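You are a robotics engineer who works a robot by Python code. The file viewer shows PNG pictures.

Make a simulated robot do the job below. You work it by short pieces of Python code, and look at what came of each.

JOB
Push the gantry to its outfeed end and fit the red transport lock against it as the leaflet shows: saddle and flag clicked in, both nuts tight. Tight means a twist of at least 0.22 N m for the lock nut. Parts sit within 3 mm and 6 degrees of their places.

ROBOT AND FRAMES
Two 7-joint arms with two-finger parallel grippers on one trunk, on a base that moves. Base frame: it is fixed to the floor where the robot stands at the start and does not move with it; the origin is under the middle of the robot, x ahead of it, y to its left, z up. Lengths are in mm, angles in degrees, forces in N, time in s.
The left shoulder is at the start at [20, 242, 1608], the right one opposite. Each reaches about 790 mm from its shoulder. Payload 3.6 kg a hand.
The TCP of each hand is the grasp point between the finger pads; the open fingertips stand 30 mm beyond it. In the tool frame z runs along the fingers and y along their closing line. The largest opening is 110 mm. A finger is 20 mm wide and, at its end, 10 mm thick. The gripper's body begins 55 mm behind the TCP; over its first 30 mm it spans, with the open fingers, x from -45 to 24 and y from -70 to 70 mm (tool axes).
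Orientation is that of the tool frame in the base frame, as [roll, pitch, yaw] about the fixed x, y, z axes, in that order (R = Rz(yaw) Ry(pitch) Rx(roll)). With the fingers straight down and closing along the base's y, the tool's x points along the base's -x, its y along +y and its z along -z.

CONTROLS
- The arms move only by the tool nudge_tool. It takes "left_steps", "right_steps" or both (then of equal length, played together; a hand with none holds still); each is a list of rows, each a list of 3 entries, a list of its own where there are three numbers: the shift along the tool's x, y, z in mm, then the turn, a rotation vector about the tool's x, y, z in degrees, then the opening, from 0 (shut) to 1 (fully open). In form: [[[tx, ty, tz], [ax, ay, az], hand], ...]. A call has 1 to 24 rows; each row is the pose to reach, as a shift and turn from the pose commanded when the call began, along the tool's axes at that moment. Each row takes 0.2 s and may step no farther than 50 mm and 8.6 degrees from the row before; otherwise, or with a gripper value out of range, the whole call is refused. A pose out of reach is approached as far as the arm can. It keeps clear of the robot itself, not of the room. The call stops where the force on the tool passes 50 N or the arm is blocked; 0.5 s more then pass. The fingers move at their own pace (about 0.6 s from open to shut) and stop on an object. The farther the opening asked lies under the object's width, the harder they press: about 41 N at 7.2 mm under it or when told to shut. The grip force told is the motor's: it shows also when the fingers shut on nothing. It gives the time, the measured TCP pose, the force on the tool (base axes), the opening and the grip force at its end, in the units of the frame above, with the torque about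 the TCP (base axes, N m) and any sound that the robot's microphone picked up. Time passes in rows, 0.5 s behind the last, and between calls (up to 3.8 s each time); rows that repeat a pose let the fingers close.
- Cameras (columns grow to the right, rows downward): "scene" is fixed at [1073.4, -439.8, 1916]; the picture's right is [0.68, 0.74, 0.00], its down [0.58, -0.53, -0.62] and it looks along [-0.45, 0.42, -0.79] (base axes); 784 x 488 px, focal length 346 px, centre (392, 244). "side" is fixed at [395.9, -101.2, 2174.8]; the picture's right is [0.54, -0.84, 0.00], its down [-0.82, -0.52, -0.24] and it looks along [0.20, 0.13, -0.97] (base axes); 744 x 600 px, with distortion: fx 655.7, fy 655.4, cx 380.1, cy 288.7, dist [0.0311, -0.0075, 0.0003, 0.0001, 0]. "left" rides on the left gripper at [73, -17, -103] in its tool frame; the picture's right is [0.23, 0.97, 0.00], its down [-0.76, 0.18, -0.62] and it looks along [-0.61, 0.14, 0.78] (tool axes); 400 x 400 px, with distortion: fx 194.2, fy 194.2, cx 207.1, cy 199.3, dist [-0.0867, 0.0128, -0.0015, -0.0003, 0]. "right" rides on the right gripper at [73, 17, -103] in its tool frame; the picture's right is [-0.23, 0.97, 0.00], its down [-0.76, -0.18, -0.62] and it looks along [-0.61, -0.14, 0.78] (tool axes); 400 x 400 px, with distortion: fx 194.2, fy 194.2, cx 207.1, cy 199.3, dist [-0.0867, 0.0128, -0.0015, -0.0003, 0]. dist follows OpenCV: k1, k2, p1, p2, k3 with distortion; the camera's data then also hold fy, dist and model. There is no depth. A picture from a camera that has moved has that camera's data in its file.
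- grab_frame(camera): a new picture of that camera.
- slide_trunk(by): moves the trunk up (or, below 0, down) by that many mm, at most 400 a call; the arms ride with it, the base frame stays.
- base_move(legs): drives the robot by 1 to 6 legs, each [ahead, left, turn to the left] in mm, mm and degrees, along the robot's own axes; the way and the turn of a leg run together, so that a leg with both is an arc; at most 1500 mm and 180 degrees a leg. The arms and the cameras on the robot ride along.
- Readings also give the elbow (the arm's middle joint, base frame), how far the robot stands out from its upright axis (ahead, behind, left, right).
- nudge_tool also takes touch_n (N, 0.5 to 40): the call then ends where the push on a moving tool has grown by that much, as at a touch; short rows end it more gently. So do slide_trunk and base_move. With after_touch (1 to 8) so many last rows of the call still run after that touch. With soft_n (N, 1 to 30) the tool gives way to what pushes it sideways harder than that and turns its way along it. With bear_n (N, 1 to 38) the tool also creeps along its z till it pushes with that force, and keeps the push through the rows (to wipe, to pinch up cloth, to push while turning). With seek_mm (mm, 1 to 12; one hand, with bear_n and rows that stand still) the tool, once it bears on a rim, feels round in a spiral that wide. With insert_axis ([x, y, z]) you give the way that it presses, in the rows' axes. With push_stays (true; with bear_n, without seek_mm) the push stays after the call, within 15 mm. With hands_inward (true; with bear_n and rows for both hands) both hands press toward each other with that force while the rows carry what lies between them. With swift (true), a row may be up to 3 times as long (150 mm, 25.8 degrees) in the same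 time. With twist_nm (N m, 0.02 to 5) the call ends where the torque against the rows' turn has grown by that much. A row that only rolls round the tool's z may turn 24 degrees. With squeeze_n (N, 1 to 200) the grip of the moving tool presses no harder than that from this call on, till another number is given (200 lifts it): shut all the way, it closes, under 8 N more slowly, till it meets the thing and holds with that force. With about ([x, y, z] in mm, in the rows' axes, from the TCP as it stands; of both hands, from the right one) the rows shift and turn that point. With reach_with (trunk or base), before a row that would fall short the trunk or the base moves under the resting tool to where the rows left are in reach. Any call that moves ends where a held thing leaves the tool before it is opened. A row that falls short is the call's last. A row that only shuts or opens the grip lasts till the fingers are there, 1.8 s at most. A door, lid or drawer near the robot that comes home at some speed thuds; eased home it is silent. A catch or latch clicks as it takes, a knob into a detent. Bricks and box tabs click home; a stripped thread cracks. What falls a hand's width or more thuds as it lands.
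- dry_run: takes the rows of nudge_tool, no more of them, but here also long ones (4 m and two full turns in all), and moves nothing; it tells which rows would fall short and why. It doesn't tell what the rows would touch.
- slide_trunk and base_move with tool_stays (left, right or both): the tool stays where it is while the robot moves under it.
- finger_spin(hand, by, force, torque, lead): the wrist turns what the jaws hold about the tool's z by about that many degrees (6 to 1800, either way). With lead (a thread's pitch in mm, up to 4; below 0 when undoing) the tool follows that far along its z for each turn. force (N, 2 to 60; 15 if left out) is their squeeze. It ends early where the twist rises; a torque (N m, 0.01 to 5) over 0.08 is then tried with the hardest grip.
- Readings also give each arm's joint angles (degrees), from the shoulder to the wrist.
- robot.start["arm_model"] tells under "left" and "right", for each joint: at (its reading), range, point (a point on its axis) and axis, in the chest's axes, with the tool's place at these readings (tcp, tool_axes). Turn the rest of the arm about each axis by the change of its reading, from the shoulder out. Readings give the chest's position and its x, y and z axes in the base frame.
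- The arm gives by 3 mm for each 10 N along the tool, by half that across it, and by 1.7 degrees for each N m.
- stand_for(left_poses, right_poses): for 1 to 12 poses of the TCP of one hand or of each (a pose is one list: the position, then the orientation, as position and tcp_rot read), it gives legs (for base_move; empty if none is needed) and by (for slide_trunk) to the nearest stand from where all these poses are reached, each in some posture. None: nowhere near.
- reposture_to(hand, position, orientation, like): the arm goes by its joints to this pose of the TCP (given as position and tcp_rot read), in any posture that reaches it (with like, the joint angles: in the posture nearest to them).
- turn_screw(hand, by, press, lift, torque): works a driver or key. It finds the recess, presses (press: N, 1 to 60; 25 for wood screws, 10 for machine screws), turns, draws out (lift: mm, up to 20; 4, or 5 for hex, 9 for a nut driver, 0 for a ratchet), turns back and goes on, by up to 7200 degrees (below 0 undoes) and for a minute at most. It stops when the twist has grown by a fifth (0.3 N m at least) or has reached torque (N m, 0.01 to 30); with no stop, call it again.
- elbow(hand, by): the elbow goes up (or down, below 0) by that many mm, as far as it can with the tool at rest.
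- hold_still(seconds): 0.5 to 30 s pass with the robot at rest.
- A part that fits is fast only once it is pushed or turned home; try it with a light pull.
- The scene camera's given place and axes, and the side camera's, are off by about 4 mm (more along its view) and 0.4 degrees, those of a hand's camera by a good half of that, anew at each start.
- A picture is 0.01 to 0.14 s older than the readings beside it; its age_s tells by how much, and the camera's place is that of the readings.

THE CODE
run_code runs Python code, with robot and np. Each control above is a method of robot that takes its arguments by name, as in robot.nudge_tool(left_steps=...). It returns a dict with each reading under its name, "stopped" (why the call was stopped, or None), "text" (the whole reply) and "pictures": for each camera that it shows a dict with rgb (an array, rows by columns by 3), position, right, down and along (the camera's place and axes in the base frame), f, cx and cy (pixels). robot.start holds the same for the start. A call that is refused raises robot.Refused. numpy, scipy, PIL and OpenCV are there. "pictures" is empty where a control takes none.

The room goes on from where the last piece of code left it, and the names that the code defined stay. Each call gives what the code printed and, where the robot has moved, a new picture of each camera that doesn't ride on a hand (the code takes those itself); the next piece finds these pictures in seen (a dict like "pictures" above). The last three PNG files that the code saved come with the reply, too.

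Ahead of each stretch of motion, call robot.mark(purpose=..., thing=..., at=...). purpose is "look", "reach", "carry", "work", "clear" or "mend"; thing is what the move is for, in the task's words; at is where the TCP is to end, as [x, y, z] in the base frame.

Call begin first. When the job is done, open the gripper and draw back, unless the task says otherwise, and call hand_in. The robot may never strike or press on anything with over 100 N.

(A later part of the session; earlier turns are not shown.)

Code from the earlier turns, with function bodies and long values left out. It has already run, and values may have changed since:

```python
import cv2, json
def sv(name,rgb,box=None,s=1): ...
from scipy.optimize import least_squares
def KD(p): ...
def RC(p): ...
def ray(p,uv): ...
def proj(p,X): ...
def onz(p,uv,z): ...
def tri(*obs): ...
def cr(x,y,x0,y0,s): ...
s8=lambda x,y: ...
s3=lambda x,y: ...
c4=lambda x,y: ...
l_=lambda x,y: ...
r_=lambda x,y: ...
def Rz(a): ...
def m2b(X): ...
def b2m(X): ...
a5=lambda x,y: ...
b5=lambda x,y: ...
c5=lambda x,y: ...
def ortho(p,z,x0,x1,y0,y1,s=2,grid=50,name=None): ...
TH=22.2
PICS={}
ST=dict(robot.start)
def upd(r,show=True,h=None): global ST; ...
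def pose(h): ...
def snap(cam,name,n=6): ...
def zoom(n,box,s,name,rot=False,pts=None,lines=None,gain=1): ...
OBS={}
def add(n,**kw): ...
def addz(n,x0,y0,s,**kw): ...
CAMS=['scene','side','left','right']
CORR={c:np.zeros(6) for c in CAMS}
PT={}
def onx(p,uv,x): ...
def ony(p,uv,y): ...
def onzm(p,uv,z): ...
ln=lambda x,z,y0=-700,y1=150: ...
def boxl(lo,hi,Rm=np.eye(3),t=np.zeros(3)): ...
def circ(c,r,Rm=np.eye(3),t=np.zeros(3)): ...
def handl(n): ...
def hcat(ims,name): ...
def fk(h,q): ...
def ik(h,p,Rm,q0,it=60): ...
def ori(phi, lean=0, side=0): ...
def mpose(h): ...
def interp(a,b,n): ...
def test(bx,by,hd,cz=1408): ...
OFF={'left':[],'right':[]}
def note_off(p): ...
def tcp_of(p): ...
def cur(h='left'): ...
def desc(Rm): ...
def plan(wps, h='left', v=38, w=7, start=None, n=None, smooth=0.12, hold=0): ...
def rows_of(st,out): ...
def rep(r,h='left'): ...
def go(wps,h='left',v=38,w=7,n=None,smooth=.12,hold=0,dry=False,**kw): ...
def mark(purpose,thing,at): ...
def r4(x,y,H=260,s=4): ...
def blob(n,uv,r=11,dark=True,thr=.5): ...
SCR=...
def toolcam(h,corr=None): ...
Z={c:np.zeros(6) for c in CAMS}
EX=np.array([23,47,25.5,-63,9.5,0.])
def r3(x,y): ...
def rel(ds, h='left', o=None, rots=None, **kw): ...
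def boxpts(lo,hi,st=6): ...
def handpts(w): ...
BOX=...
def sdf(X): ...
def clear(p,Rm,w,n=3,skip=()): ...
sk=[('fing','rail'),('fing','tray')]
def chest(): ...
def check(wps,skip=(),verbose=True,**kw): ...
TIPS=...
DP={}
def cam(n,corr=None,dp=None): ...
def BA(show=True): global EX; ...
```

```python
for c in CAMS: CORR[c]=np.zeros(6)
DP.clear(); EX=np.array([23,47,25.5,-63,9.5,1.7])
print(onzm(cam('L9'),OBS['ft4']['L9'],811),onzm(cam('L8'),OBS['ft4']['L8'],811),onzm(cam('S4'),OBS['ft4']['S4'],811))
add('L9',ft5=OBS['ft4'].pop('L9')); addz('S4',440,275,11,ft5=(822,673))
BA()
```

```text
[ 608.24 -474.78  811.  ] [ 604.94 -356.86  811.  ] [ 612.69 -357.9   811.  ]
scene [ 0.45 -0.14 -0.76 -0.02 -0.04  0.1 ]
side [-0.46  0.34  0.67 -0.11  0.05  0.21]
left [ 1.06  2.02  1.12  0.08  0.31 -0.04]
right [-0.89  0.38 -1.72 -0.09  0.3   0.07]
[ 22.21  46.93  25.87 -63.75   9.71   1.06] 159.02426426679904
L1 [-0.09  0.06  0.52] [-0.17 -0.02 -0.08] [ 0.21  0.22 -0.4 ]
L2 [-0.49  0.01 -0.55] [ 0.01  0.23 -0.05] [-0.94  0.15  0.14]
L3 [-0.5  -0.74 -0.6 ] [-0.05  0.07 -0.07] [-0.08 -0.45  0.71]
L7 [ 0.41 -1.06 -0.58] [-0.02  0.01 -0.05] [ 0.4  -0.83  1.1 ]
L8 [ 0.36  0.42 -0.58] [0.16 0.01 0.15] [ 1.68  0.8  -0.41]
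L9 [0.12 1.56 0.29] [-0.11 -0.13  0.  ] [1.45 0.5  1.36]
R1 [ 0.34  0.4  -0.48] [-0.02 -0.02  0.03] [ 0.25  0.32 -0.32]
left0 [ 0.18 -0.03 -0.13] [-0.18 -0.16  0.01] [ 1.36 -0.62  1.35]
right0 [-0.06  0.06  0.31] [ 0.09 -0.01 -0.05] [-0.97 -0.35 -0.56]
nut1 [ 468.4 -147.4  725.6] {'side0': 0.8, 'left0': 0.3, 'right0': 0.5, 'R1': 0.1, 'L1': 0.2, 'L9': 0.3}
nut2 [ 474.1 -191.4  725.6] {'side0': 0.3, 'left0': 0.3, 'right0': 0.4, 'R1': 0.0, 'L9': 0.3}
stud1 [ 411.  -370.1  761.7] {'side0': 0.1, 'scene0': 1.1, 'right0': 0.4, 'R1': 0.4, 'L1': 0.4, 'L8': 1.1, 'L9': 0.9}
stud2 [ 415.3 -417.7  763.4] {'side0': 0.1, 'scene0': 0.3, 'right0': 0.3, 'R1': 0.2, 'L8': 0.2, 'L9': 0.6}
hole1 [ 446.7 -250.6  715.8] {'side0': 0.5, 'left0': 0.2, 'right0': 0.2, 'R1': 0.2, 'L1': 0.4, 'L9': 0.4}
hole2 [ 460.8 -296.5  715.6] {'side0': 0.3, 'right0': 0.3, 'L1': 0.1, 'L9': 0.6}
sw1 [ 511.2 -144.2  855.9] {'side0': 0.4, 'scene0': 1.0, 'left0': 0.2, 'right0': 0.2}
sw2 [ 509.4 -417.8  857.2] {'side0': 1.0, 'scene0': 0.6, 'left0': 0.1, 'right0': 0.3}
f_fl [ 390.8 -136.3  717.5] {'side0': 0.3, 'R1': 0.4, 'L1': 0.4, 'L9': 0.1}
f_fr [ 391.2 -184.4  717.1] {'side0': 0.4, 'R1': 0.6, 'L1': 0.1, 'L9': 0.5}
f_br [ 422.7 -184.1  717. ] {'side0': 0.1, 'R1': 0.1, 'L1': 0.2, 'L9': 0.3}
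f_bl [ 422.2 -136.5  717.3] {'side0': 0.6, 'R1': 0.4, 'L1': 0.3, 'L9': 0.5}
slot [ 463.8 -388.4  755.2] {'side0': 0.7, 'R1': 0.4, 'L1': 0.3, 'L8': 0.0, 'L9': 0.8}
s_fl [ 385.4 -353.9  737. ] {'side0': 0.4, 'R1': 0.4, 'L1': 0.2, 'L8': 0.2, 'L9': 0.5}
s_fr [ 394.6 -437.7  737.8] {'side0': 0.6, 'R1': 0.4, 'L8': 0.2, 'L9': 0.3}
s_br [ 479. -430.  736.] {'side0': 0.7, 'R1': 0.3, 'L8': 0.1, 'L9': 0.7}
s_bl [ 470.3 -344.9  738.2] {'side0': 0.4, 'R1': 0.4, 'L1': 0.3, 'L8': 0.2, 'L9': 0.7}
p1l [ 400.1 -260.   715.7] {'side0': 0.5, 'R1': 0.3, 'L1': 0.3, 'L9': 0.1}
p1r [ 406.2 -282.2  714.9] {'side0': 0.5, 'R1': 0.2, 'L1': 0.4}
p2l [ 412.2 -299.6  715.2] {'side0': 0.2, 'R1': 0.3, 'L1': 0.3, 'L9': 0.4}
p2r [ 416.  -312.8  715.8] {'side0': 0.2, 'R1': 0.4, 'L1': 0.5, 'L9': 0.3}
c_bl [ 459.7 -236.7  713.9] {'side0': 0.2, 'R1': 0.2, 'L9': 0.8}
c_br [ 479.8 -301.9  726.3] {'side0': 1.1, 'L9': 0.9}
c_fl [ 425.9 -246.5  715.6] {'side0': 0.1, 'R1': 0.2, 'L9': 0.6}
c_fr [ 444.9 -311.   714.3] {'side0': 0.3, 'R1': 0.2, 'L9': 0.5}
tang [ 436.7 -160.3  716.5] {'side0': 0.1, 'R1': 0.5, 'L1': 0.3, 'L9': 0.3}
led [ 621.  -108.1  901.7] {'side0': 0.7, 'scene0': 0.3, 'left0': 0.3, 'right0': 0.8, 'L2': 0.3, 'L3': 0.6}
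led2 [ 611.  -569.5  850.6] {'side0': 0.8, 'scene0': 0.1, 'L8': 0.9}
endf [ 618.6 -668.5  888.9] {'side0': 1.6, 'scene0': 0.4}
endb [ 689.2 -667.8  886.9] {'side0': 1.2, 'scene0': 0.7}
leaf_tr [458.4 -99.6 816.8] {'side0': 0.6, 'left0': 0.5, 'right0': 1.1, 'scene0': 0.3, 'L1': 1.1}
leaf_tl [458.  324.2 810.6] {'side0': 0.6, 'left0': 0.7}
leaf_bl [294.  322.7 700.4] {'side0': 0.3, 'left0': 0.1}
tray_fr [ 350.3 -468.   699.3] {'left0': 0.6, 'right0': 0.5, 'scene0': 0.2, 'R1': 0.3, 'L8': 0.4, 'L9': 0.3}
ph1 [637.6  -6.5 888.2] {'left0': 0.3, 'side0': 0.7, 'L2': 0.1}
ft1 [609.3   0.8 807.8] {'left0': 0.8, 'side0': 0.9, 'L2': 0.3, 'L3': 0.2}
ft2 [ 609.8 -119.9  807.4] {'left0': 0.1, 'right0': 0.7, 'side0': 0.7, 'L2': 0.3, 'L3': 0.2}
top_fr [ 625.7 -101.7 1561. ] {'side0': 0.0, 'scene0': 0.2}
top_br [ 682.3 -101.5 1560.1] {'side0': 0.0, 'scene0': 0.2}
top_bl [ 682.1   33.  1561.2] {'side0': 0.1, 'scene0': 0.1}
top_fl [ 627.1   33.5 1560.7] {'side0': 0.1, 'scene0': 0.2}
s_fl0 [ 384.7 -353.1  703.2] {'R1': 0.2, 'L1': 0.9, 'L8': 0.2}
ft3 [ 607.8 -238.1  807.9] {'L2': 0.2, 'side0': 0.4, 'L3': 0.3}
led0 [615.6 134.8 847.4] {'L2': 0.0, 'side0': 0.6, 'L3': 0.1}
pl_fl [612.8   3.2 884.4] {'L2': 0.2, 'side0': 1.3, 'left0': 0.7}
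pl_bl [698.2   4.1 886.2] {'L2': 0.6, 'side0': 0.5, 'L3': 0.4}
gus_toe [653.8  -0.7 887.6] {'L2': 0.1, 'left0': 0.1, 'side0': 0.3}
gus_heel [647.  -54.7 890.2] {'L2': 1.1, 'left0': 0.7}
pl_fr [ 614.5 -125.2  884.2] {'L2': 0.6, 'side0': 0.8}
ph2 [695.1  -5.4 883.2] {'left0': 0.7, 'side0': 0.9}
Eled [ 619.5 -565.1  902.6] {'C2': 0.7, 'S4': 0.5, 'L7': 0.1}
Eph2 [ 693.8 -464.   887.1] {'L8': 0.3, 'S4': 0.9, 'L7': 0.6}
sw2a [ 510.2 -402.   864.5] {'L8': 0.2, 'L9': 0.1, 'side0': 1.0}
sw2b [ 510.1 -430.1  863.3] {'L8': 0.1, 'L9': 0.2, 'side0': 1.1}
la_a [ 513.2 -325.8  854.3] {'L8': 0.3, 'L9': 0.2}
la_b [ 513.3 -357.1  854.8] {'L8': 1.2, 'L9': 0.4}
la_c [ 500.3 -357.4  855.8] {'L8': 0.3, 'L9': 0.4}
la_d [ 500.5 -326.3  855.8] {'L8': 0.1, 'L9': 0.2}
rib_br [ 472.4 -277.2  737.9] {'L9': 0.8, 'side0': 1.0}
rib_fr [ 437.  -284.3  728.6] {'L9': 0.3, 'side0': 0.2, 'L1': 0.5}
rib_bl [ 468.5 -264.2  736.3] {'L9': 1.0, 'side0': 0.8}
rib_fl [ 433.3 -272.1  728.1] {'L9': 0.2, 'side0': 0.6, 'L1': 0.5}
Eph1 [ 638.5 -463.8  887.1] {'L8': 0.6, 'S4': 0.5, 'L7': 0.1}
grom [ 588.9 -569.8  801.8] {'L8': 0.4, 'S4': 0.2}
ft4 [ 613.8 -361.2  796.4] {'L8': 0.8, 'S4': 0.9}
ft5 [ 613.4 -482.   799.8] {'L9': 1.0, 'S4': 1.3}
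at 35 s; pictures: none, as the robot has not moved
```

```python
PRE={'left0','right0','L1','R1','L2'}
CORR['base']=np.zeros(6); Z['base']=np.zeros(6)
def cam(n,corr=None,dp=None):
    p=PICS[n] if isinstance(n,str) else n; corr=corr or CORR
    c=corr[p['cam']]; R0=RC(p); R1=R0@cv2.Rodrigues(np.radians(c[3:]))[0]; pos=p['position']+R0@c[:3]
    d=dp if dp is not None else (DP.get(n) if isinstance(n,str) else None)
    if d is not None: pos=pos+d[:3]; R1=cv2.Rodrigues(np.radians(d[3:]))[0]@R1
    if p['cam'] in('scene','side') or (isinstance(n,str) and n in PRE):
        b=corr['base']; Rb=cv2.Rodrigues(np.radians(b[3:]))[0]; c0=np.array([258,-392,900.]); pos=Rb@(pos-c0)+c0+b[:3]; R1=Rb@R1
    q=dict(p); q['position']=pos; q['right'],q['down'],q['along']=R1.T; return q
CAMS5=CAMS+['base']
def BA(show=True,nfev=20):
    global EX
    names=[k for k in OBS if len(OBS[k])>1]
    X0=np.array([tri(*[(cam(n),uv) for n,uv in OBS[k].items()])[0] for k in names])
    for k,X in zip(names,X0):
        e={n:round(float(np.linalg.norm(proj(cam(n),X)-u)),1) for n,u in OBS[k].items()}
        if max(e.values())>15: print('BAD',k,e); return
    pics=sorted({n for k in names for n in OBS[k]}); hp=[n for n in pics if PICS[n]['cam'] in SCR]
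    idx={n:[i for i,k in enumerate(names) if n in OBS[k]] for n in pics}
    uv={n:np.array([OBS[names[i]][n] for i in idx[n]]) for n in pics}
    sig={'scene':[3,3,6,.3,.3,.3],'side':[3,3,6,.3,.3,.3],'left':[2,2,3,.25,.25,.25],'right':[2,2,3,.25,.25,.25],'base':[4,4,.5,.03,.03,.3]}
    tc={h:toolcam(h,Z) for h in SCR}; n0=36+6*len(hp)
    def f(x):
        corr={c:x[6*i:6*i+6] for i,c in enumerate(CAMS5)}; e=x[30:36]; X=x[n0:].reshape(-1,3); dp=dict(zip(hp,x[36:n0].reshape(-1,6)))
        r=[corr[c]/sig[c] for c in CAMS5]+[[(e[0]-23)/2,(e[5]-1.75)/.5]]+[dp[n]/[.8,.8,.8,.1,.1,.1] for n in hp]
        for h in SCR:
            c=cam(tc[h],corr)
            r.append(((proj(c,[[e[0],y,e[3]] for y in(-e[1],-e[2],e[2],e[1])])-SCR[h])/.3).ravel())
            T=[t for t in TIPS if t[0]==h]
            r.append(((proj(c,[[t[3]*e[4],t[2]*(t[1]/2+e[5]),30] for t in T])-[t[4] for t in T])/.4).ravel())
        for n in pics: r.append(((proj(cam(n,corr,dp.get(n)),X[idx[n]])-uv[n])/.4).ravel())
        return np.concatenate(r)
    s=least_squares(f,np.concatenate([CORR[c] for c in CAMS5]+[EX]+[DP.get(n,np.zeros(6)) for n in hp]+[X0.ravel()]),loss='soft_l1',max_nfev=nfev)
    for i,c in enumerate(CAMS5): CORR[c]=s.x[6*i:6*i+6]; print(c,CORR[c])
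    EX=s.x[30:36]; print(EX,s.cost)
    DP.update(zip(hp,s.x[36:n0].reshape(-1,6)))
    for n in hp: print(n,b2m(DP[n][:3]),DP[n][3:],b2m(PICS[n]['tcp'])-tcp_of(PICS[n])[0])
    for k,X in zip(names,s.x[n0:].reshape(-1,3)):
        PT[k]=b2m(X)
        if show is True or (show and k in show): print(k,PT[k].round(1),{n:round(float(np.linalg.norm(proj(cam(n),X)-u)),1) for n,u in OBS[k].items()})
del OBS['gus_heel']
BA()
```

```text
scene [-0.15  1.02  1.36  0.03 -0.1   0.01]
side [ 0.87  2.44  4.23 -0.08 -0.02  0.15]
left [ 1.59  2.24  0.17  0.05  0.14 -0.01]
right [-1.39  0.7  -2.58 -0.04  0.39  0.06]
base [-0.84  0.78  0.22  0.    0.   -0.05]
[ 23.31  46.31  25.45 -65.16   9.73   1.33] 70.48884038908905
L1 [-0.14  0.05  0.73] [-0.05  0.03 -0.03] [ 0.21  0.22 -0.4 ]
L2 [-0.14  0.17 -0.68] [ 0.03  0.07 -0.03] [-0.94  0.15  0.14]
L3 [-0.18 -0.47 -0.12] [-0.03 -0.   -0.01] [-0.08 -0.45  0.71]
L7 [ 0.5  -0.07  0.44] [-0.   -0.02  0.  ] [ 0.4  -0.83  1.1 ]
L8 [ 0.    0.22 -1.84] [ 0.09 -0.04  0.02] [ 1.68  0.8  -0.41]
L9 [-0.29  0.2  -0.04] [ 0.02  0.03 -0.05] [1.45 0.5  1.36]
R1 [ 0.34  0.09 -0.48] [-0.04 -0.02 -0.  ] [ 0.25  0.32 -0.32]
left0 [ 0.1  -0.05  0.5 ] [-0.07 -0.08  0.11] [ 1.36 -0.62  1.35]
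right0 [-0.08 -0.09  1.05] [ 0.04 -0.01 -0.04] [-0.97 -0.35 -0.56]
nut1 [ 467.9 -146.5  726.7] {'side0': 0.4, 'left0': 0.3, 'right0': 0.4, 'R1': 0.1, 'L1': 0.2, 'L9': 0.0}
nut2 [ 473.4 -190.8  726.7] {'side0': 0.1, 'left0': 0.2, 'right0': 0.4, 'R1': 0.1, 'L9': 0.0}
stud1 [ 410.2 -369.3  763.2] {'side0': 0.1, 'scene0': 1.2, 'right0': 0.4, 'R1': 0.4, 'L1': 0.6, 'L8': 0.3, 'L9': 0.2}
stud2 [ 414.6 -417.2  764.1] {'side0': 0.3, 'scene0': 0.2, 'right0': 0.2, 'R1': 0.3, 'L8': 0.1, 'L9': 0.1}
hole1 [ 446.  -249.8  716.6] {'side0': 0.3, 'left0': 0.2, 'right0': 0.1, 'R1': 0.2, 'L1': 0.4, 'L9': 0.2}
hole2 [ 459.9 -295.7  716.6] {'side0': 0.1, 'right0': 0.3, 'L1': 0.1, 'L9': 0.1}
sw1 [ 510.1 -143.4  858. ] {'side0': 0.3, 'scene0': 0.5, 'left0': 0.1, 'right0': 0.3}
sw2 [ 508.7 -416.9  858.5] {'side0': 0.6, 'scene0': 0.5, 'left0': 0.1, 'right0': 0.3}
f_fl [ 390.1 -135.2  718.2] {'side0': 0.7, 'R1': 0.4, 'L1': 0.4, 'L9': 0.1}
f_fr [ 390.5 -183.5  717.7] {'side0': 0.4, 'R1': 0.5, 'L1': 0.1, 'L9': 0.6}
f_br [ 422.  -183.3  717.7] {'side0': 0.1, 'R1': 0.2, 'L1': 0.3, 'L9': 0.4}
f_bl [ 421.7 -135.5  718.1] {'side0': 0.7, 'R1': 0.3, 'L1': 0.3, 'L9': 0.5}
slot [ 463.2 -388.2  755.7] {'side0': 0.2, 'R1': 0.4, 'L1': 0.5, 'L8': 0.1, 'L9': 0.3}
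s_fl [ 384.7 -353.6  736.9] {'side0': 0.0, 'R1': 0.2, 'L1': 0.1, 'L8': 0.1, 'L9': 0.3}
s_fr [ 393.6 -437.4  737.5] {'side0': 0.4, 'R1': 0.3, 'L8': 0.2, 'L9': 0.2}
s_br [ 478.1 -429.5  737.1] {'side0': 0.3, 'R1': 0.2, 'L8': 0.1, 'L9': 0.4}
s_bl [ 469.8 -344.8  738.4] {'side0': 0.2, 'R1': 0.3, 'L1': 0.5, 'L8': 0.1, 'L9': 0.3}
p1l [ 399.3 -259.3  716.2] {'side0': 0.4, 'R1': 0.4, 'L1': 0.3, 'L9': 0.1}
p1r [ 405.2 -281.   716.8] {'side0': 0.4, 'R1': 0.2, 'L1': 0.1}
p2l [ 411.4 -298.9  715.9] {'side0': 0.0, 'R1': 0.4, 'L1': 0.3, 'L9': 0.3}
p2r [ 415.2 -312.2  716.3] {'side0': 0.5, 'R1': 0.3, 'L1': 0.5, 'L9': 0.2}
c_bl [ 458.4 -236.5  716.1] {'side0': 0.2, 'R1': 0.0, 'L9': 0.1}
c_br [ 478.  -300.6  715.4] {'side0': 0.3, 'L9': 0.1}
c_fl [ 424.7 -246.1  717.3] {'side0': 0.2, 'R1': 0.3, 'L9': 0.3}
c_fr [ 443.8 -310.6  716.5] {'side0': 0.1, 'R1': 0.1, 'L9': 0.1}
tang [ 436.1 -159.4  717.3] {'side0': 0.2, 'R1': 0.5, 'L1': 0.2, 'L9': 0.4}
led [ 619.9 -107.1  902.9] {'side0': 0.2, 'scene0': 0.4, 'left0': 0.3, 'right0': 0.5, 'L2': 0.3, 'L3': 0.6}
led2 [ 609.1 -568.7  850.2] {'side0': 0.9, 'scene0': 0.1, 'L8': 0.6}
endf [ 615.2 -668.   883.4] {'side0': 0.1, 'scene0': 0.2}
endb [ 686.2 -667.4  881.2] {'side0': 0.1, 'scene0': 0.2}
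leaf_tr [456.6 -98.5 820.7] {'side0': 0.1, 'left0': 0.7, 'right0': 0.5, 'scene0': 0.7, 'L1': 0.5}
leaf_tl [455.1 316.7 824.8] {'side0': 0.0, 'left0': 0.0}
leaf_bl [294.2 318.3 711.1] {'side0': 0.1, 'left0': 0.1}
tray_fr [ 349.6 -467.2  700.7] {'left0': 0.6, 'right0': 0.5, 'scene0': 0.3, 'R1': 0.2, 'L8': 0.3, 'L9': 0.4}
ph1 [636.2  -5.4 889.7] {'left0': 0.1, 'side0': 0.1, 'L2': 0.1}
ft1 [608.    2.  809.4] {'left0': 0.6, 'side0': 0.4, 'L2': 0.3, 'L3': 0.2}
ft2 [ 608.1 -118.2  809.3] {'left0': 0.3, 'right0': 0.6, 'side0': 0.3, 'L2': 0.1, 'L3': 0.1}
top_fr [ 623.6 -102.2 1559.7] {'side0': 0.0, 'scene0': 0.1}
top_br [ 680.1 -102.  1558.7] {'side0': 0.0, 'scene0': 0.0}
top_bl [ 679.7   31.9 1560.1] {'side0': 0.1, 'scene0': 0.3}
top_fl [ 624.9   32.4 1559.6] {'side0': 0.0, 'scene0': 0.1}
s_fl0 [ 384.5 -352.7  702.5] {'R1': 0.1, 'L1': 0.2, 'L8': 0.2}
ft3 [ 606.5 -236.8  809.2] {'L2': 0.2, 'side0': 0.1, 'L3': 0.2}
led0 [612.4 134.8 850. ] {'L2': 0.1, 'side0': 0.1, 'L3': 0.1}
pl_fl [611.3   4.5 885.9] {'L2': 0.1, 'side0': 0.5, 'left0': 0.4}
pl_bl [695.6   5.1 887.8] {'L2': 0.6, 'side0': 0.1, 'L3': 0.4}
gus_toe [652.3   0.2 889.2] {'L2': 0.2, 'left0': 0.2, 'side0': 0.3}
pl_fr [ 612.8 -123.9  884.9] {'L2': 0.2, 'side0': 0.4}
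ph2 [689.6  -5.5 891.6] {'left0': 0.1, 'side0': 0.1}
Eled [ 617.9 -563.   904. ] {'C2': 0.1, 'S4': 0.3, 'L7': 0.1}
Eph2 [ 689.6 -461.9  889.6] {'L8': 0.1, 'S4': 0.3, 'L7': 0.1}
sw2a [ 509.6 -403.8  861.4] {'L8': 0.1, 'L9': 0.2, 'side0': 0.3}
sw2b [ 509.4 -431.7  861.6] {'L8': 0.2, 'L9': 0.2, 'side0': 0.2}
la_a [ 513.  -326.1  852.1] {'L8': 0.2, 'L9': 0.2}
la_b [ 513. -358.  852.] {'L8': 1.0, 'L9': 0.4}
la_c [ 499.7 -358.3  852.8] {'L8': 0.2, 'L9': 0.2}
la_d [ 500.  -326.5  853.6] {'L8': 0.1, 'L9': 0.1}
rib_br [ 470.6 -275.6  730.1] {'L9': 0.2, 'side0': 0.4}
rib_fr [ 436.2 -283.9  728. ] {'L9': 0.4, 'side0': 0.1, 'L1': 0.4}
rib_bl [ 466.8 -262.6  729.2] {'L9': 0.1, 'side0': 0.1}
rib_fl [ 432.5 -271.7  727.6] {'L9': 0.3, 'side0': 0.3, 'L1': 0.3}
Eph1 [ 635.6 -461.9  889.3] {'L8': 0.2, 'S4': 0.2, 'L7': 0.1}
grom [ 587.2 -568.3  802.6] {'L8': 0.0, 'S4': 0.0}
ft4 [ 608.1 -357.7  809.4] {'L8': 0.0, 'S4': 0.1}
ft5 [ 607.2 -477.4  811.3] {'L9': 0.1, 'S4': 0.2}
at 35 s; pictures: none, as the robot has not moved
```

```python
def profile(n,xs,z,y0,y1):
    c=cam(n); Y=np.linspace(y0,y1,60); X,Yy=np.meshgrid(xs,Y); uv=proj(c,m2b(np.stack([X,Yy,np.full_like(X,z)],-1))).astype(np.float32)
    return cv2.remap(c['rgb'].astype(np.float32).mean(2),uv[...,0],uv[...,1],cv2.INTER_CUBIC).mean(0)
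from scipy.signal import find_peaks
xs=np.arange(595,715,.1)
for n,y0,y1 in [('L7',-445,-400),('L6',-395,-350),('L4',20,60),('L2',20,100),('L8',-445,-410),('L8',-400,-370),('S4',-440,-360),('side0',-440,-360),('side0',-220,-140),('side0',-640,-580),('scene0',-440,-360),('scene0',-640,-590),('left0',15,40)]:
    g=np.gradient(profile(n,xs,877,y0,y1))*10; pk,_=find_peaks(np.abs(g),height=1.5,distance=15,prominence=1)
    print(n,b2m(cam(n)['position']).round(),[(round(xs[i],1),round(g[i])) for i in pk])
SAD=dict(c=np.array([431.55,-391.3,737.5]),yaw=5.6)
def saddle_lines(c,Rm):
    L=boxl([-42.5,-42.5,-12],[42.5,42.5,0],Rm,c)+boxl([-42.5,-42.5,-36],[42.5,-36.5,-12],Rm,c)+boxl([-42.5,36.5,-36],[42.5,42.5,-12],Rm,c)+boxl([-46.5,-30,-12],[-42.5,30,-3],Rm,c)+boxl([21,-11,0],[42.5,11,18],Rm,c)+boxl([24,-2.5,18],[39.5,2.5,18],Rm,c)[:1]
    for y in(-24,24): L+=circ([-19.3,y,0],3,Rm,c)+circ([-19.3,y,26],3,Rm,c)
    return L
L=saddle_lines(SAD['c'],Rz(SAD['yaw']))
hcat([zoom(cam('L8'),(100,15,200,115),9,None,lines=L),zoom(cam('R1'),(190,125,280,205),10,None,lines=L)],'a.png')
```

```text
L7 [ 517. -440.  939.] [(np.float64(599.9), -2), (np.float64(601.9), 67), (np.float64(603.7), -2), (np.float64(611.0), -10), (np.float64(617.5), 5), (np.float64(680.3), 3), (np.float64(688.4), -8), (np.float64(692.8), 7), (np.float64(698.6), -8), (np.float64(703.7), 4), (np.float64(711.4), -13)]
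L6 [ 517. -390.  939.] [(np.float64(600.4), -2), (np.float64(602.4), 68), (np.float64(604.2), -2), (np.float64(611.4), -11), (np.float64(617.9), 6), (np.float64(679.8), 2), (np.float64(682.9), -2), (np.float64(689.0), -7), (np.float64(692.7), 4), (np.float64(699.1), -5), (np.float64(704.0), 2), (np.float64(711.3), -6)]
L4 [520.  30. 936.] [(np.float64(601.3), -2), (np.float64(603.5), 53), (np.float64(612.6), 26), (np.float64(619.4), 24), (np.float64(683.8), -14), (np.float64(690.1), 4), (np.float64(696.4), -6), (np.float64(700.9), 4), (np.float64(708.7), -9)]
L2 [390.  90. 949.] [(np.float64(605.6), 14), (np.float64(616.5), 3), (np.float64(685.3), -11)]
L8 [ 515. -279. 1025.] [(np.float64(597.1), 7), (np.float64(603.0), -9), (np.float64(605.4), 2), (np.float64(607.9), -26), (np.float64(610.4), 32), (np.float64(614.9), 16), (np.float64(619.4), 18), (np.float64(622.1), -2), (np.float64(683.8), -21), (np.float64(690.5), -9), (np.float64(694.0), 5), (np.float64(702.0), 3), (np.float64(706.7), -11), (np.float64(709.9), 15)]
L8 [ 515. -279. 1025.] [(np.float64(597.2), 8), (np.float64(602.5), -9), (np.float64(604.2), 4), (np.float64(608.1), -45), (np.float64(610.5), 48), (np.float64(612.9), -2), (np.float64(614.9), 11), (np.float64(617.1), -2), (np.float64(619.4), 23), (np.float64(621.8), -2), (np.float64(683.1), -3), (np.float64(690.7), -29), (np.float64(693.6), 25), (np.float64(703.5), 2), (np.float64(707.1), -25), (np.float64(709.8), 24), (np.float64(713.4), -6)]
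S4 [ 327. -244. 2170.] [(np.float64(597.9), 13), (np.float64(601.6), -3), (np.float64(611.3), -3), (np.float64(613.8), 3), (np.float64(616.2), -4), (np.float64(619.5), 14), (np.float64(686.8), -29), (np.float64(691.8), 5)]
side0 [ 327. -244. 2170.] [(np.float64(597.9), 13), (np.float64(602.0), -2), (np.float64(611.3), -5), (np.float64(614.2), 3), (np.float64(616.4), -2), (np.float64(619.5), 12), (np.float64(686.8), -25), (np.float64(691.9), 4), (np.float64(713.4), 4)]
side0 [ 327. -244. 2170.] [(np.float64(598.4), 18), (np.float64(602.3), -7), (np.float64(613.7), 5), (np.float64(616.7), -6), (np.float64(620.0), 13), (np.float64(664.0), -2), (np.float64(671.1), -2), (np.float64(674.5), 2), (np.float64(679.2), -6), (np.float64(686.5), -14), (np.float64(691.1), 15), (np.float64(699.8), 2), (np.float64(706.5), -2), (np.float64(712.5), 2)]
side0 [ 327. -244. 2170.] [(np.float64(597.4), 12), (np.float64(601.0), -5), (np.float64(604.6), 2), (np.float64(608.7), 3), (np.float64(612.2), -5), (np.float64(615.2), 5), (np.float64(618.9), 16), (np.float64(683.7), -17), (np.float64(687.4), 3)]
scene0 [ 827. -812. 1915.] [(np.float64(597.7), -9), (np.float64(605.8), 8), (np.float64(616.1), -10), (np.float64(620.1), 12), (np.float64(623.7), -2), (np.float64(687.0), -24), (np.float64(691.2), 8), (np.float64(696.0), -14), (np.float64(700.1), 2), (np.float64(706.2), 5)]
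scene0 [ 827. -812. 1915.] [(np.float64(597.4), -29), (np.float64(600.7), 5), (np.float64(605.0), 24), (np.float64(610.4), -5), (np.float64(613.4), 7), (np.float64(616.5), -26), (np.float64(619.8), 17), (np.float64(623.4), -2), (np.float64(680.1), 2), (np.float64(686.4), -19), (np.float64(689.7), 12), (np.float64(695.4), -23), (np.float64(698.8), 10), (np.float64(709.1), 5)]
left0 [ 337.  -25. 1229.] [(np.float64(603.7), -15), (np.float64(609.7), 16), (np.float64(618.1), 11), (np.float64(684.4), -8), (np.float64(703.3), -9), (np.float64(708.8), 9)]
at 35 s; pictures: a.png
```

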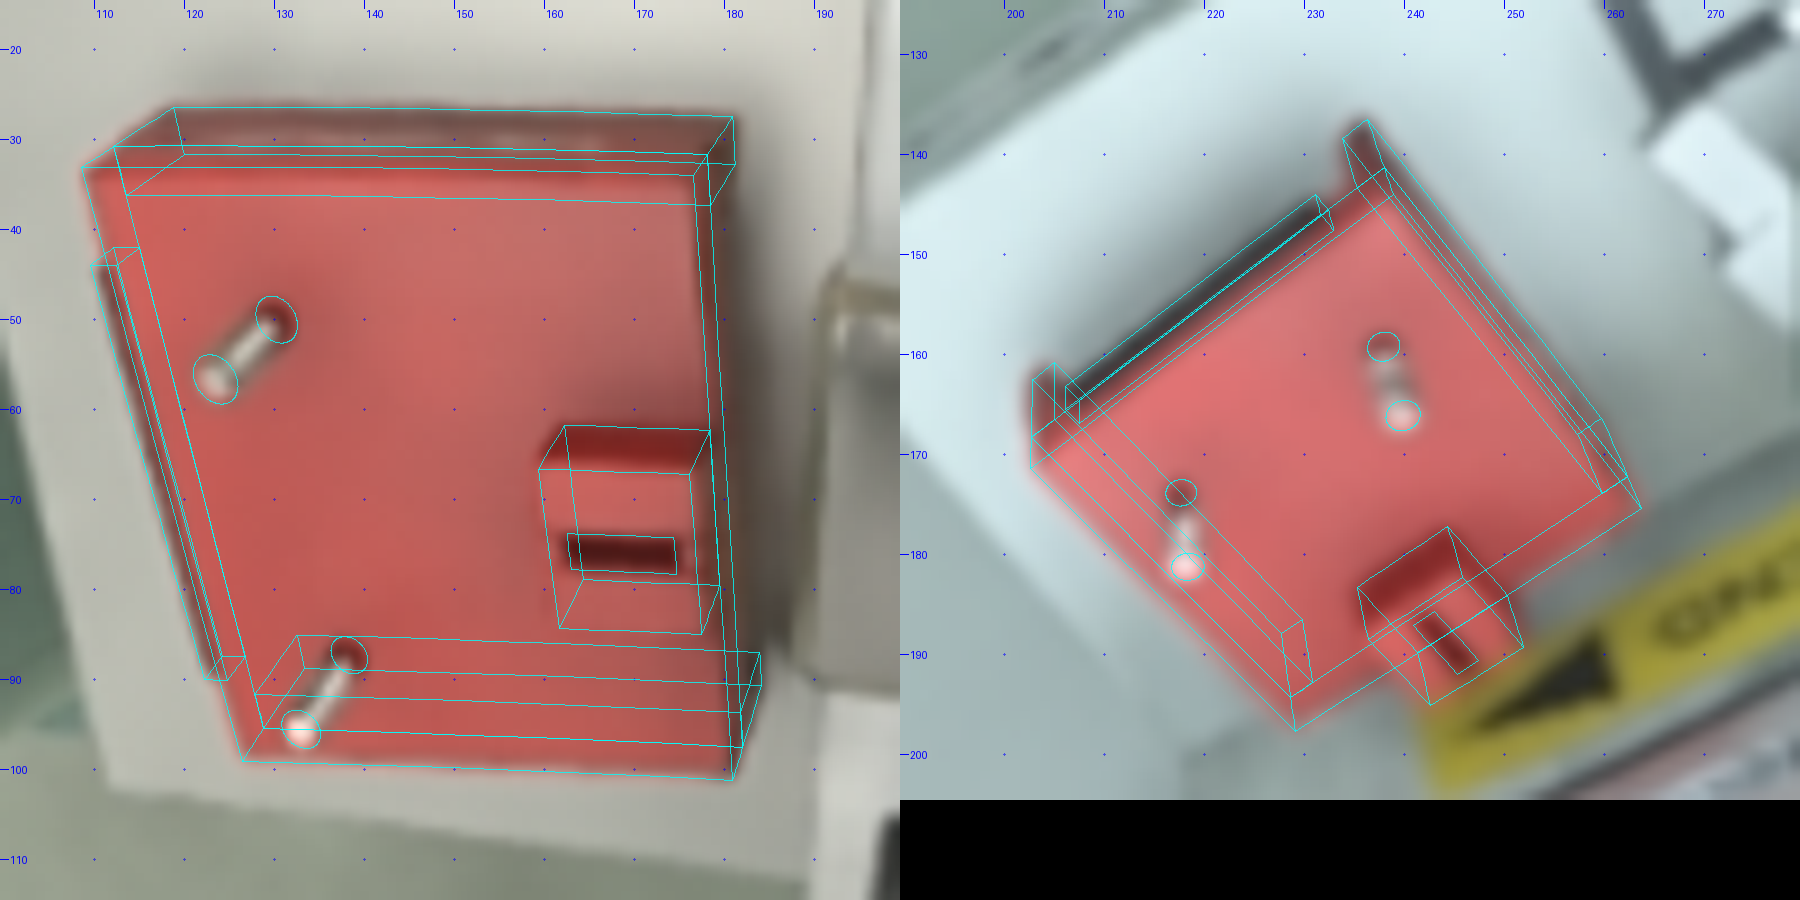

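```python
BOX.update(latch2=([498,-360,800],[515,-324,853]),latch1=([498,-237,800],[515,-201,853]),sw2=([499,-441,800],[520,-393,862]),sw1=([500,-167,800],[520,-120,862]),wall=([497,-900,0],[532,300,844]),carr=([611,-580,855],[696,-451.3,889.5]),rail=([617,-660,800],[689,160,877.5]))
for lean,sh,ov in [(-6,4,14),(-7,6,14),(-8,8,15),(-8,10,14),(-9,12,15)]:
    Ra=ori(5.6,lean); Rb=ori(90,lean)
    pa=SAD['c']+[0,0,-ov]+Rz(5.6)@[sh,0,0]-30*Ra[:,2]; pb=np.array([653,-405.5+sh,889.5-ov])-30*Rb[:,2]
    print(lean,sh,ov,clear(pa,Ra,100,skip=sk),clear(pb,Rb,100,skip=sk))
p=PICS['L9']; t,Rm=tcp_of(p); c=cam('L9')
L=boxl([-11,-11,-22],[11,11,0],Rz(-TH)@RC(c),b2m(c['position']))+circ([0,0,-190],43,Rm,t)
p8=PICS['L8']; t8,R8=tcp_of(p8); c8=cam('L8')
L8_=boxl([-11,-11,-22],[11,11,0],Rz(-TH)@RC(c8),b2m(c8['position']))+circ([0,0,-190],43,R8,t8)
hcat([zoom(cam('S4'),(440,335,520,440),10,None,lines=L),zoom(cam('S3'),(400,310,510,410),9,None,lines=L8_)],'a.png')
```

```text
-6 4 14 [(4.3, 'cam', 'cab2'), (5.7, 'cam', 'latch2'), (12.8, 'cam', 'sw2')] [(8.8, 'wrist', 'cable'), (15.0, 'motor', 'cable'), (22.2, 'flange', 'cable')]
-7 6 14 [(5.6, 'cam', 'cab2'), (6.9, 'cam', 'latch2'), (13.1, 'cam', 'sw2')] [(7.4, 'wrist', 'cable'), (14.9, 'motor', 'cable'), (21.1, 'flange', 'cable')]
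-8 8 15 [(5.7, 'cam', 'cab2'), (7.0, 'cam', 'latch2'), (13.1, 'cam', 'sw2')] [(6.0, 'wrist', 'cable'), (14.9, 'motor', 'cable'), (20.0, 'flange', 'cable')]
-8 10 14 [(6.6, 'cam', 'cab2'), (7.9, 'cam', 'latch2'), (13.4, 'cam', 'sw2')] [(7.5, 'wrist', 'cable'), (16.4, 'motor', 'cable'), (21.7, 'flange', 'cable')]
-9 12 15 [(6.7, 'cam', 'cab2'), (7.9, 'cam', 'latch2'), (13.4, 'cam', 'sw2')] [(6.1, 'wrist', 'cable'), (16.4, 'motor', 'cable'), (20.6, 'flange', 'cable')]
at 35 s; pictures: a.png
```

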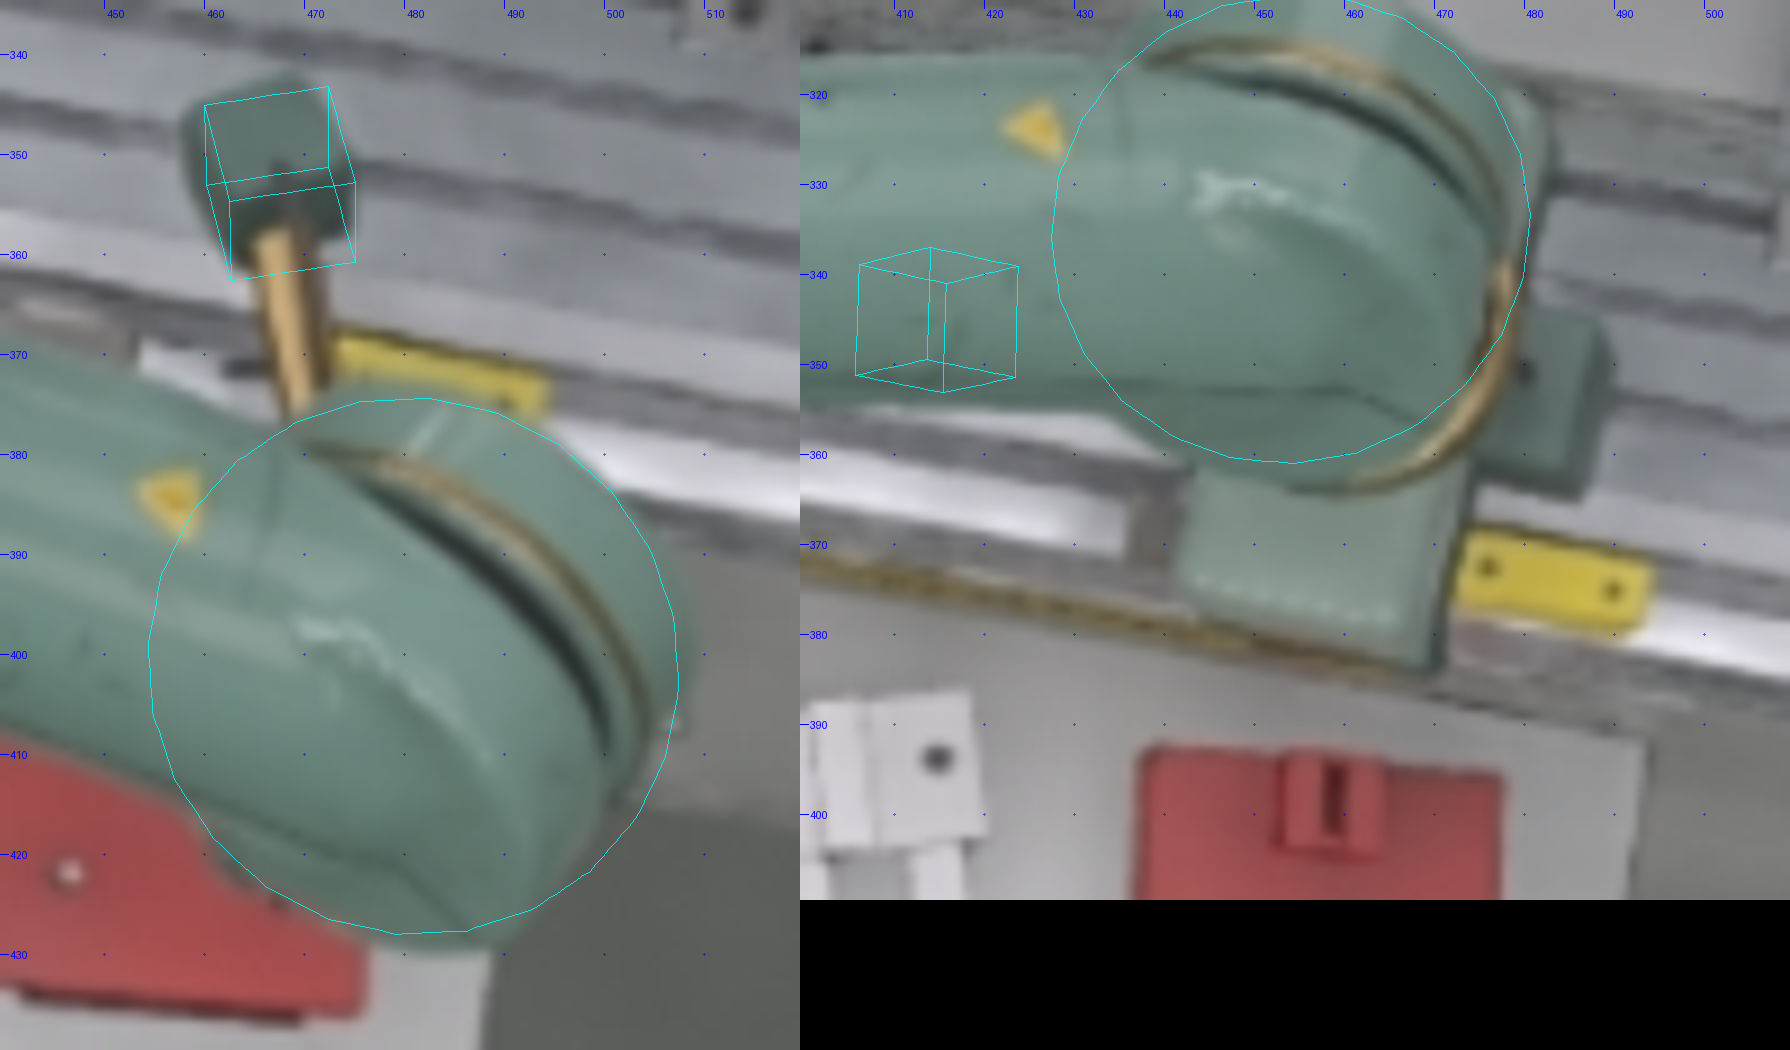

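```python
lean,sh,ov=-8,9,14.5
Ra=ori(5.6,lean); pa=SAD['c']+[0,0,-ov]+Rz(5.6)@[sh,0,0]-30*Ra[:,2]; print(pa)
mark('reach','saddle',pa)
go([(pa+[2,0,70],Ra,1),(pa+[0,0,12],Ra,.95)],v=28)
if ST['stopped'] is None: go([(pa,Ra,.95)],n=3,touch_n=5)
snap('left','L10');zoom(cam('L10'),(0,0,400,260),4,'a.png',lines=saddle_lines(SAD['c'],Rz(SAD['yaw'])));
```

```text
[ 436.35 -390.83  752.71]
t 37.5 stopped None | pos [ 436.1 -392.4  766.5] phi/lean/side [ 5.3 -7.9 -0.3] F [0.5 0.1 0.3] M [ 0.03 -0.02  0.  ] w 105.3 0.1 q [17.8, 36.1, -77.6, 80.4, 37.4, -62.3, -60.2] elbow [ 401. -183. 1152.]
    left joints allow a turn about the tool's z of: [160.0, -230.0]
t 38.5 stopped None | pos [ 438.5 -391.3  751.2] phi/lean/side [ 5.8 -8.2  0.4] F [ 0.1 -0.9  0. ] M [-0.01 -0.04 -0.01] w 105.3 0.1 q [17.9, 33.8, -77.9, 75.5, 36.6, -60.2, -61.0] elbow [ 397. -189. 1146.]
    left joints allow a turn about the tool's z of: [150.0, -230.0]
at 38 s; pictures: scene, side, a.png
```

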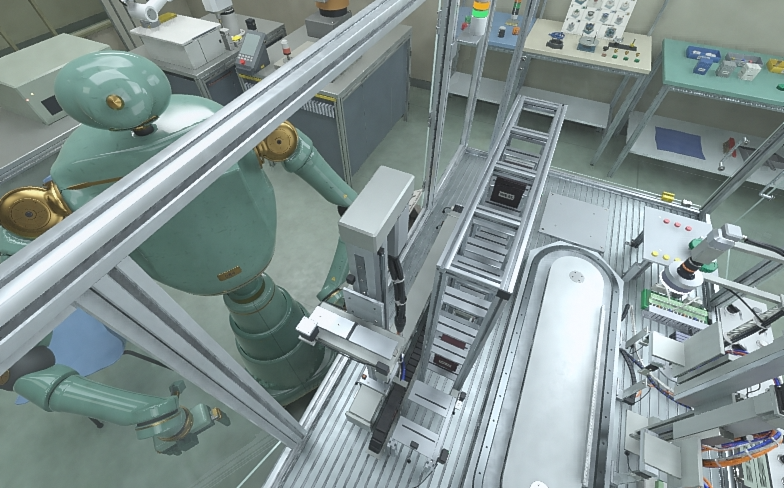

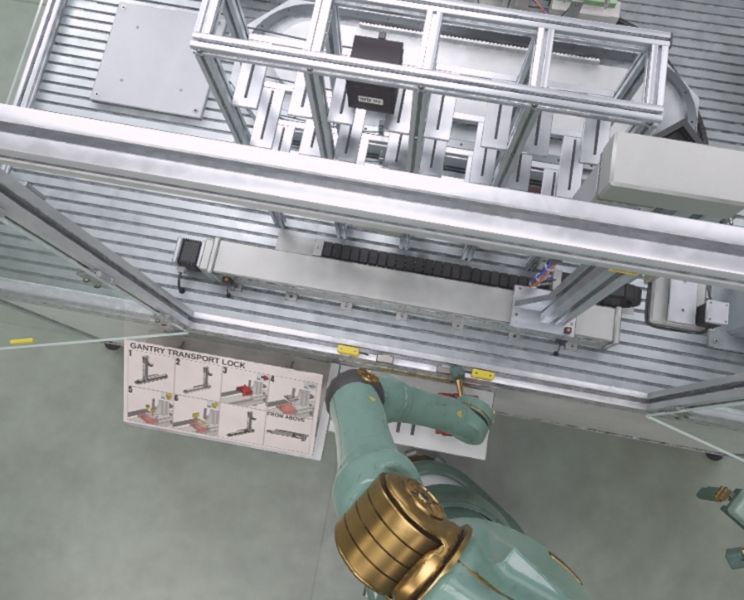

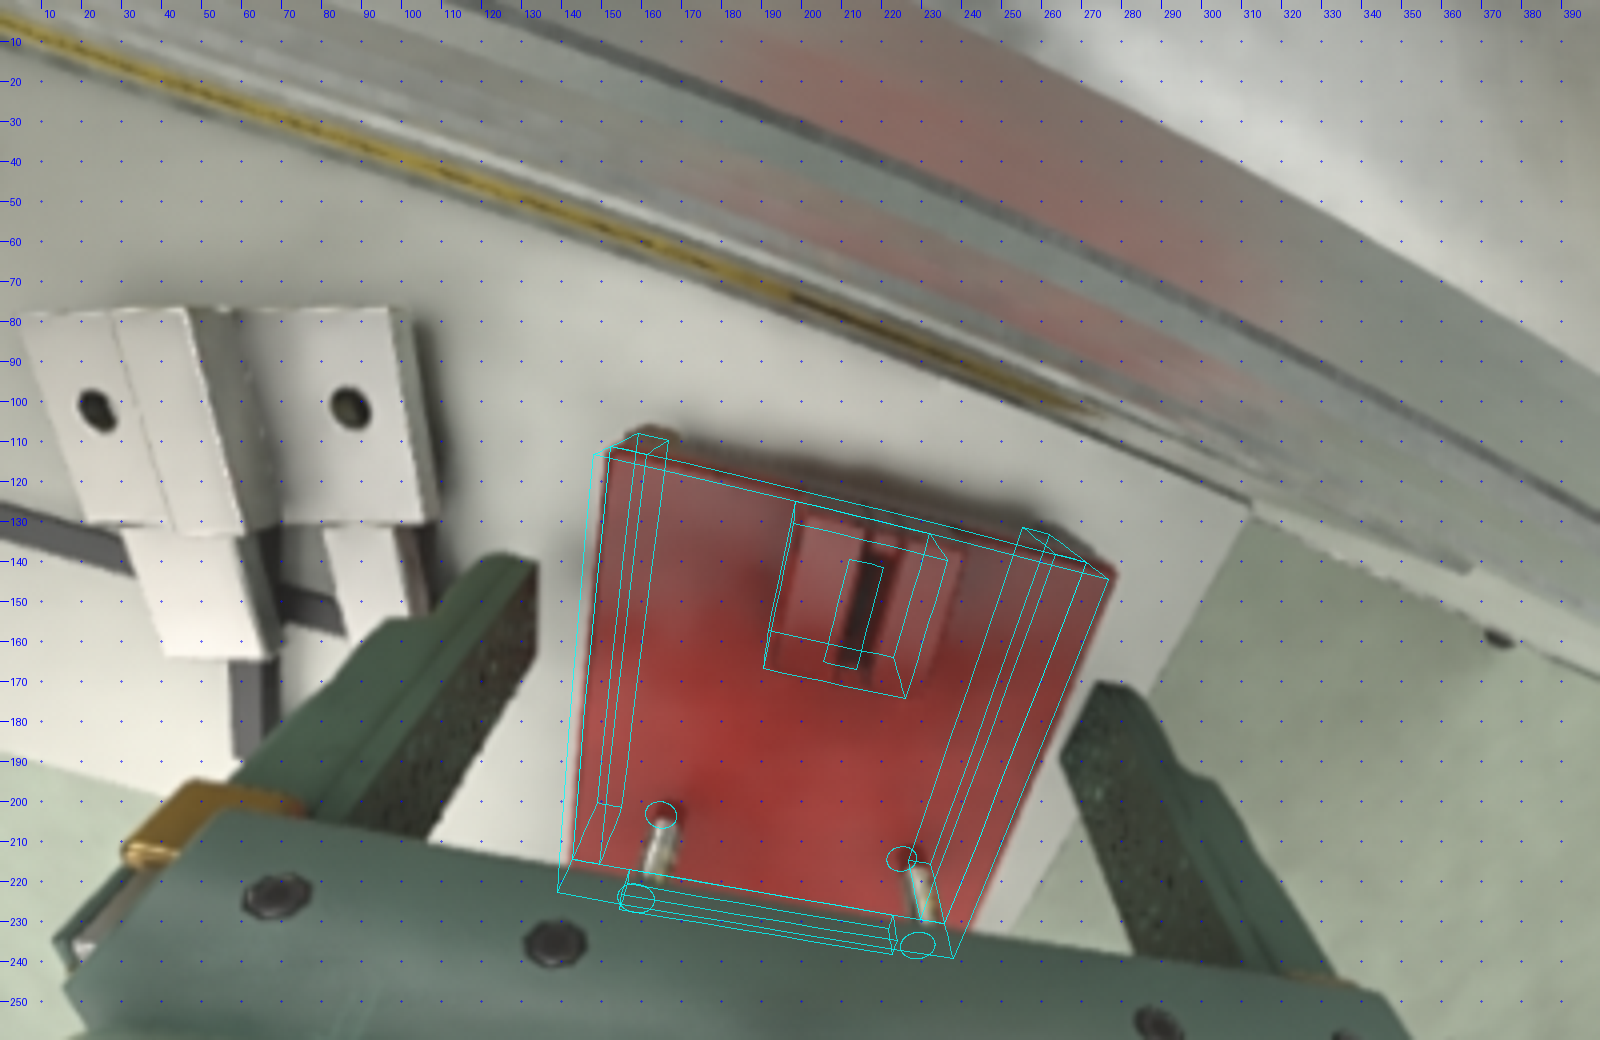

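```python
rel([[0,0,0]]*2,o=0)
snap('left','L11')
Rb=ori(90,lean); pb=np.array([653.1,-405.8+sh+1,889.5-ov])-30*Rb[:,2]; print(pb)
W=[(pa+[-2,0,175],Ra,0),([520,-385,965],ori(45,-8),0),(pb+[0,6,55],Rb,0),(pb+[0,3,33],Rb,0)]
check(W,v=30)
```

```text
t 39.2 stopped None | pos [ 438.2 -389.3  751.7] phi/lean/side [ 5.8 -8.2  0.5] F [1.4 0.5 0.9] M [0.14 0.16 0.  ] w 85.9 41.0 q [17.8, 33.9, -77.9, 75.8, 36.6, -60.4, -60.8] elbow [ 401. -186. 1146.]
    left_mean force: [0.17, 0.43, 1.03] | right_mean force: [0.13, 0.21, -0.23] | left joints allow a turn about the tool's z of: [150.0, -230.0]
[ 653.1  -399.98  904.71]
[ 438. -389.  763.] [ 6. -8.  0.] 0.0 [ 18.  35. -78.  79.  37. -63. -60.] 0 [ 401. -183. 1150.] [(17.0, 'cam', 'cab2')]
[ 437. -390.  786.] [ 6. -8.  0.] 0.0 [ 18.  38. -77.  86.  39. -67. -58.] 0 [ 407. -170. 1158.] [(36.6, 'cam', 'sw2')]
[ 437. -390.  815.] [ 6. -8.  0.] 0.0 [ 18.  42. -76.  94.  42. -73. -55.] 0 [ 414. -156. 1169.] [(42.2, 'body', 'sw2')]
[ 436. -390.  844.] [ 6. -8.  0.] 0.0 [ 19.  45. -75. 101.  44. -78. -53.] 0 [ 420. -145. 1179.] [(45.7, 'fing', 'wall')]
[ 436. -390.  873.] [ 6. -8.  0.] 0.0 [ 19.  48. -74. 108.  48. -84. -50.] 0 [ 426. -135. 1190.] [(46.3, 'fing', 'wall')]
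[ 436. -391.  901.] [ 6. -8.  0.] 0.0 [ 20.  50. -73. 113.  51. -89. -47.] 0 [ 432. -127. 1200.] [(49.4, 'fing', 'sw2')]
[ 440. -390.  922.] [ 8. -8.  0.] 0.0 [ 21.  52. -71. 117.  55. -92. -44.] 0 [ 437. -123. 1208.] [(53.2, 'fing', 'sw2')]
[ 451. -390.  934.] [13. -8.  0.] 0.0 [ 22.  52. -70. 118.  58. -95. -40.] 0 [ 441. -121. 1213.] [(54.5, 'fing', 'sw2')]
[ 465. -389.  941.] [20. -8.  0.] 0.0 [ 23.  53. -68. 117.  61. -96. -35.] 0 [ 444. -122. 1216.] [(53.5, 'fing', 'sw2')]
[ 480. -388.  947.] [26. -8.  0.] 0.0 [ 24.  53. -66. 116.  65. -98. -30.] 0 [ 448. -123. 1219.] [(56.7, 'fing', 'sw2')]
[ 494. -387.  954.] [33. -8.  0.] 0.0 [ 25.  53. -64. 115.  68. -99. -25.] 0 [ 451. -124. 1222.] [(60.8, 'fing', 'sw2')]
[ 509. -386.  960.] [40. -8.  0.] 0.0 [  26.   53.  -62.  113.   71. -100.  -21.] 0 [ 455. -126. 1225.] [(66.6, 'fing', 'sw2')]
[ 526. -386.  963.] [47. -8.  0.] 0.0 [  27.   53.  -61.  110.   74. -101.  -17.] 0 [ 459. -130. 1226.] [(70.1, 'fing', 'sw2')]
[ 545. -387.  964.] [53. -8.  0.] 0.0 [  29.   52.  -59.  107.   76. -102.  -13.] 0 [ 463. -136. 1226.] [(72.5, 'fing', 'sw2')]
[ 565. -388.  963.] [60. -8.  0.] 0.0 [  30.   51.  -58.  102.   78. -102.  -10.] 0 [ 467. -144. 1225.] [(67.6, 'fing', 'rail')]
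[ 585. -389.  962.] [67. -8.  0.] 0.0 [  32.   49.  -57.   97.   80. -102.   -7.] 0 [ 471. -153. 1224.] [(58.9, 'fing', 'rail')]
[ 605. -391.  962.] [74. -8.  0.] 0.0 [  34.   47.  -56.   92.   81. -103.   -5.] 0 [ 475. -164. 1223.] [(44.1, 'body', 'cable')]
[ 625. -392.  961.] [80. -8. -0.] 0.0 [  35.   45.  -55.   86.   82. -103.   -2.] 0 [ 480. -176. 1222.] [(32.4, 'body', 'cable')]
[ 641. -394.  956.] [86. -8.  0.] 0.0 [  37.   43.  -54.   80.   82. -102.   -1.] 0 [ 483. -189. 1220.] [(20.2, 'wrist', 'cable')]
[ 653. -395.  949.] [90. -8.  0.] 0.0 [  38.   41.  -54.   75.   82. -101.   -0.] 0 [ 485. -200. 1217.] [(11.0, 'wrist', 'cable')]
[ 653. -397.  938.] [90. -8.  0.] 0.0 [ 38.  40. -54.  73.  80. -99.  -2.] 0 [ 483. -206. 1213.] [(9.7, 'wrist', 'cable')]
every row is in reach
at 39 s; pictures: scene, side
```

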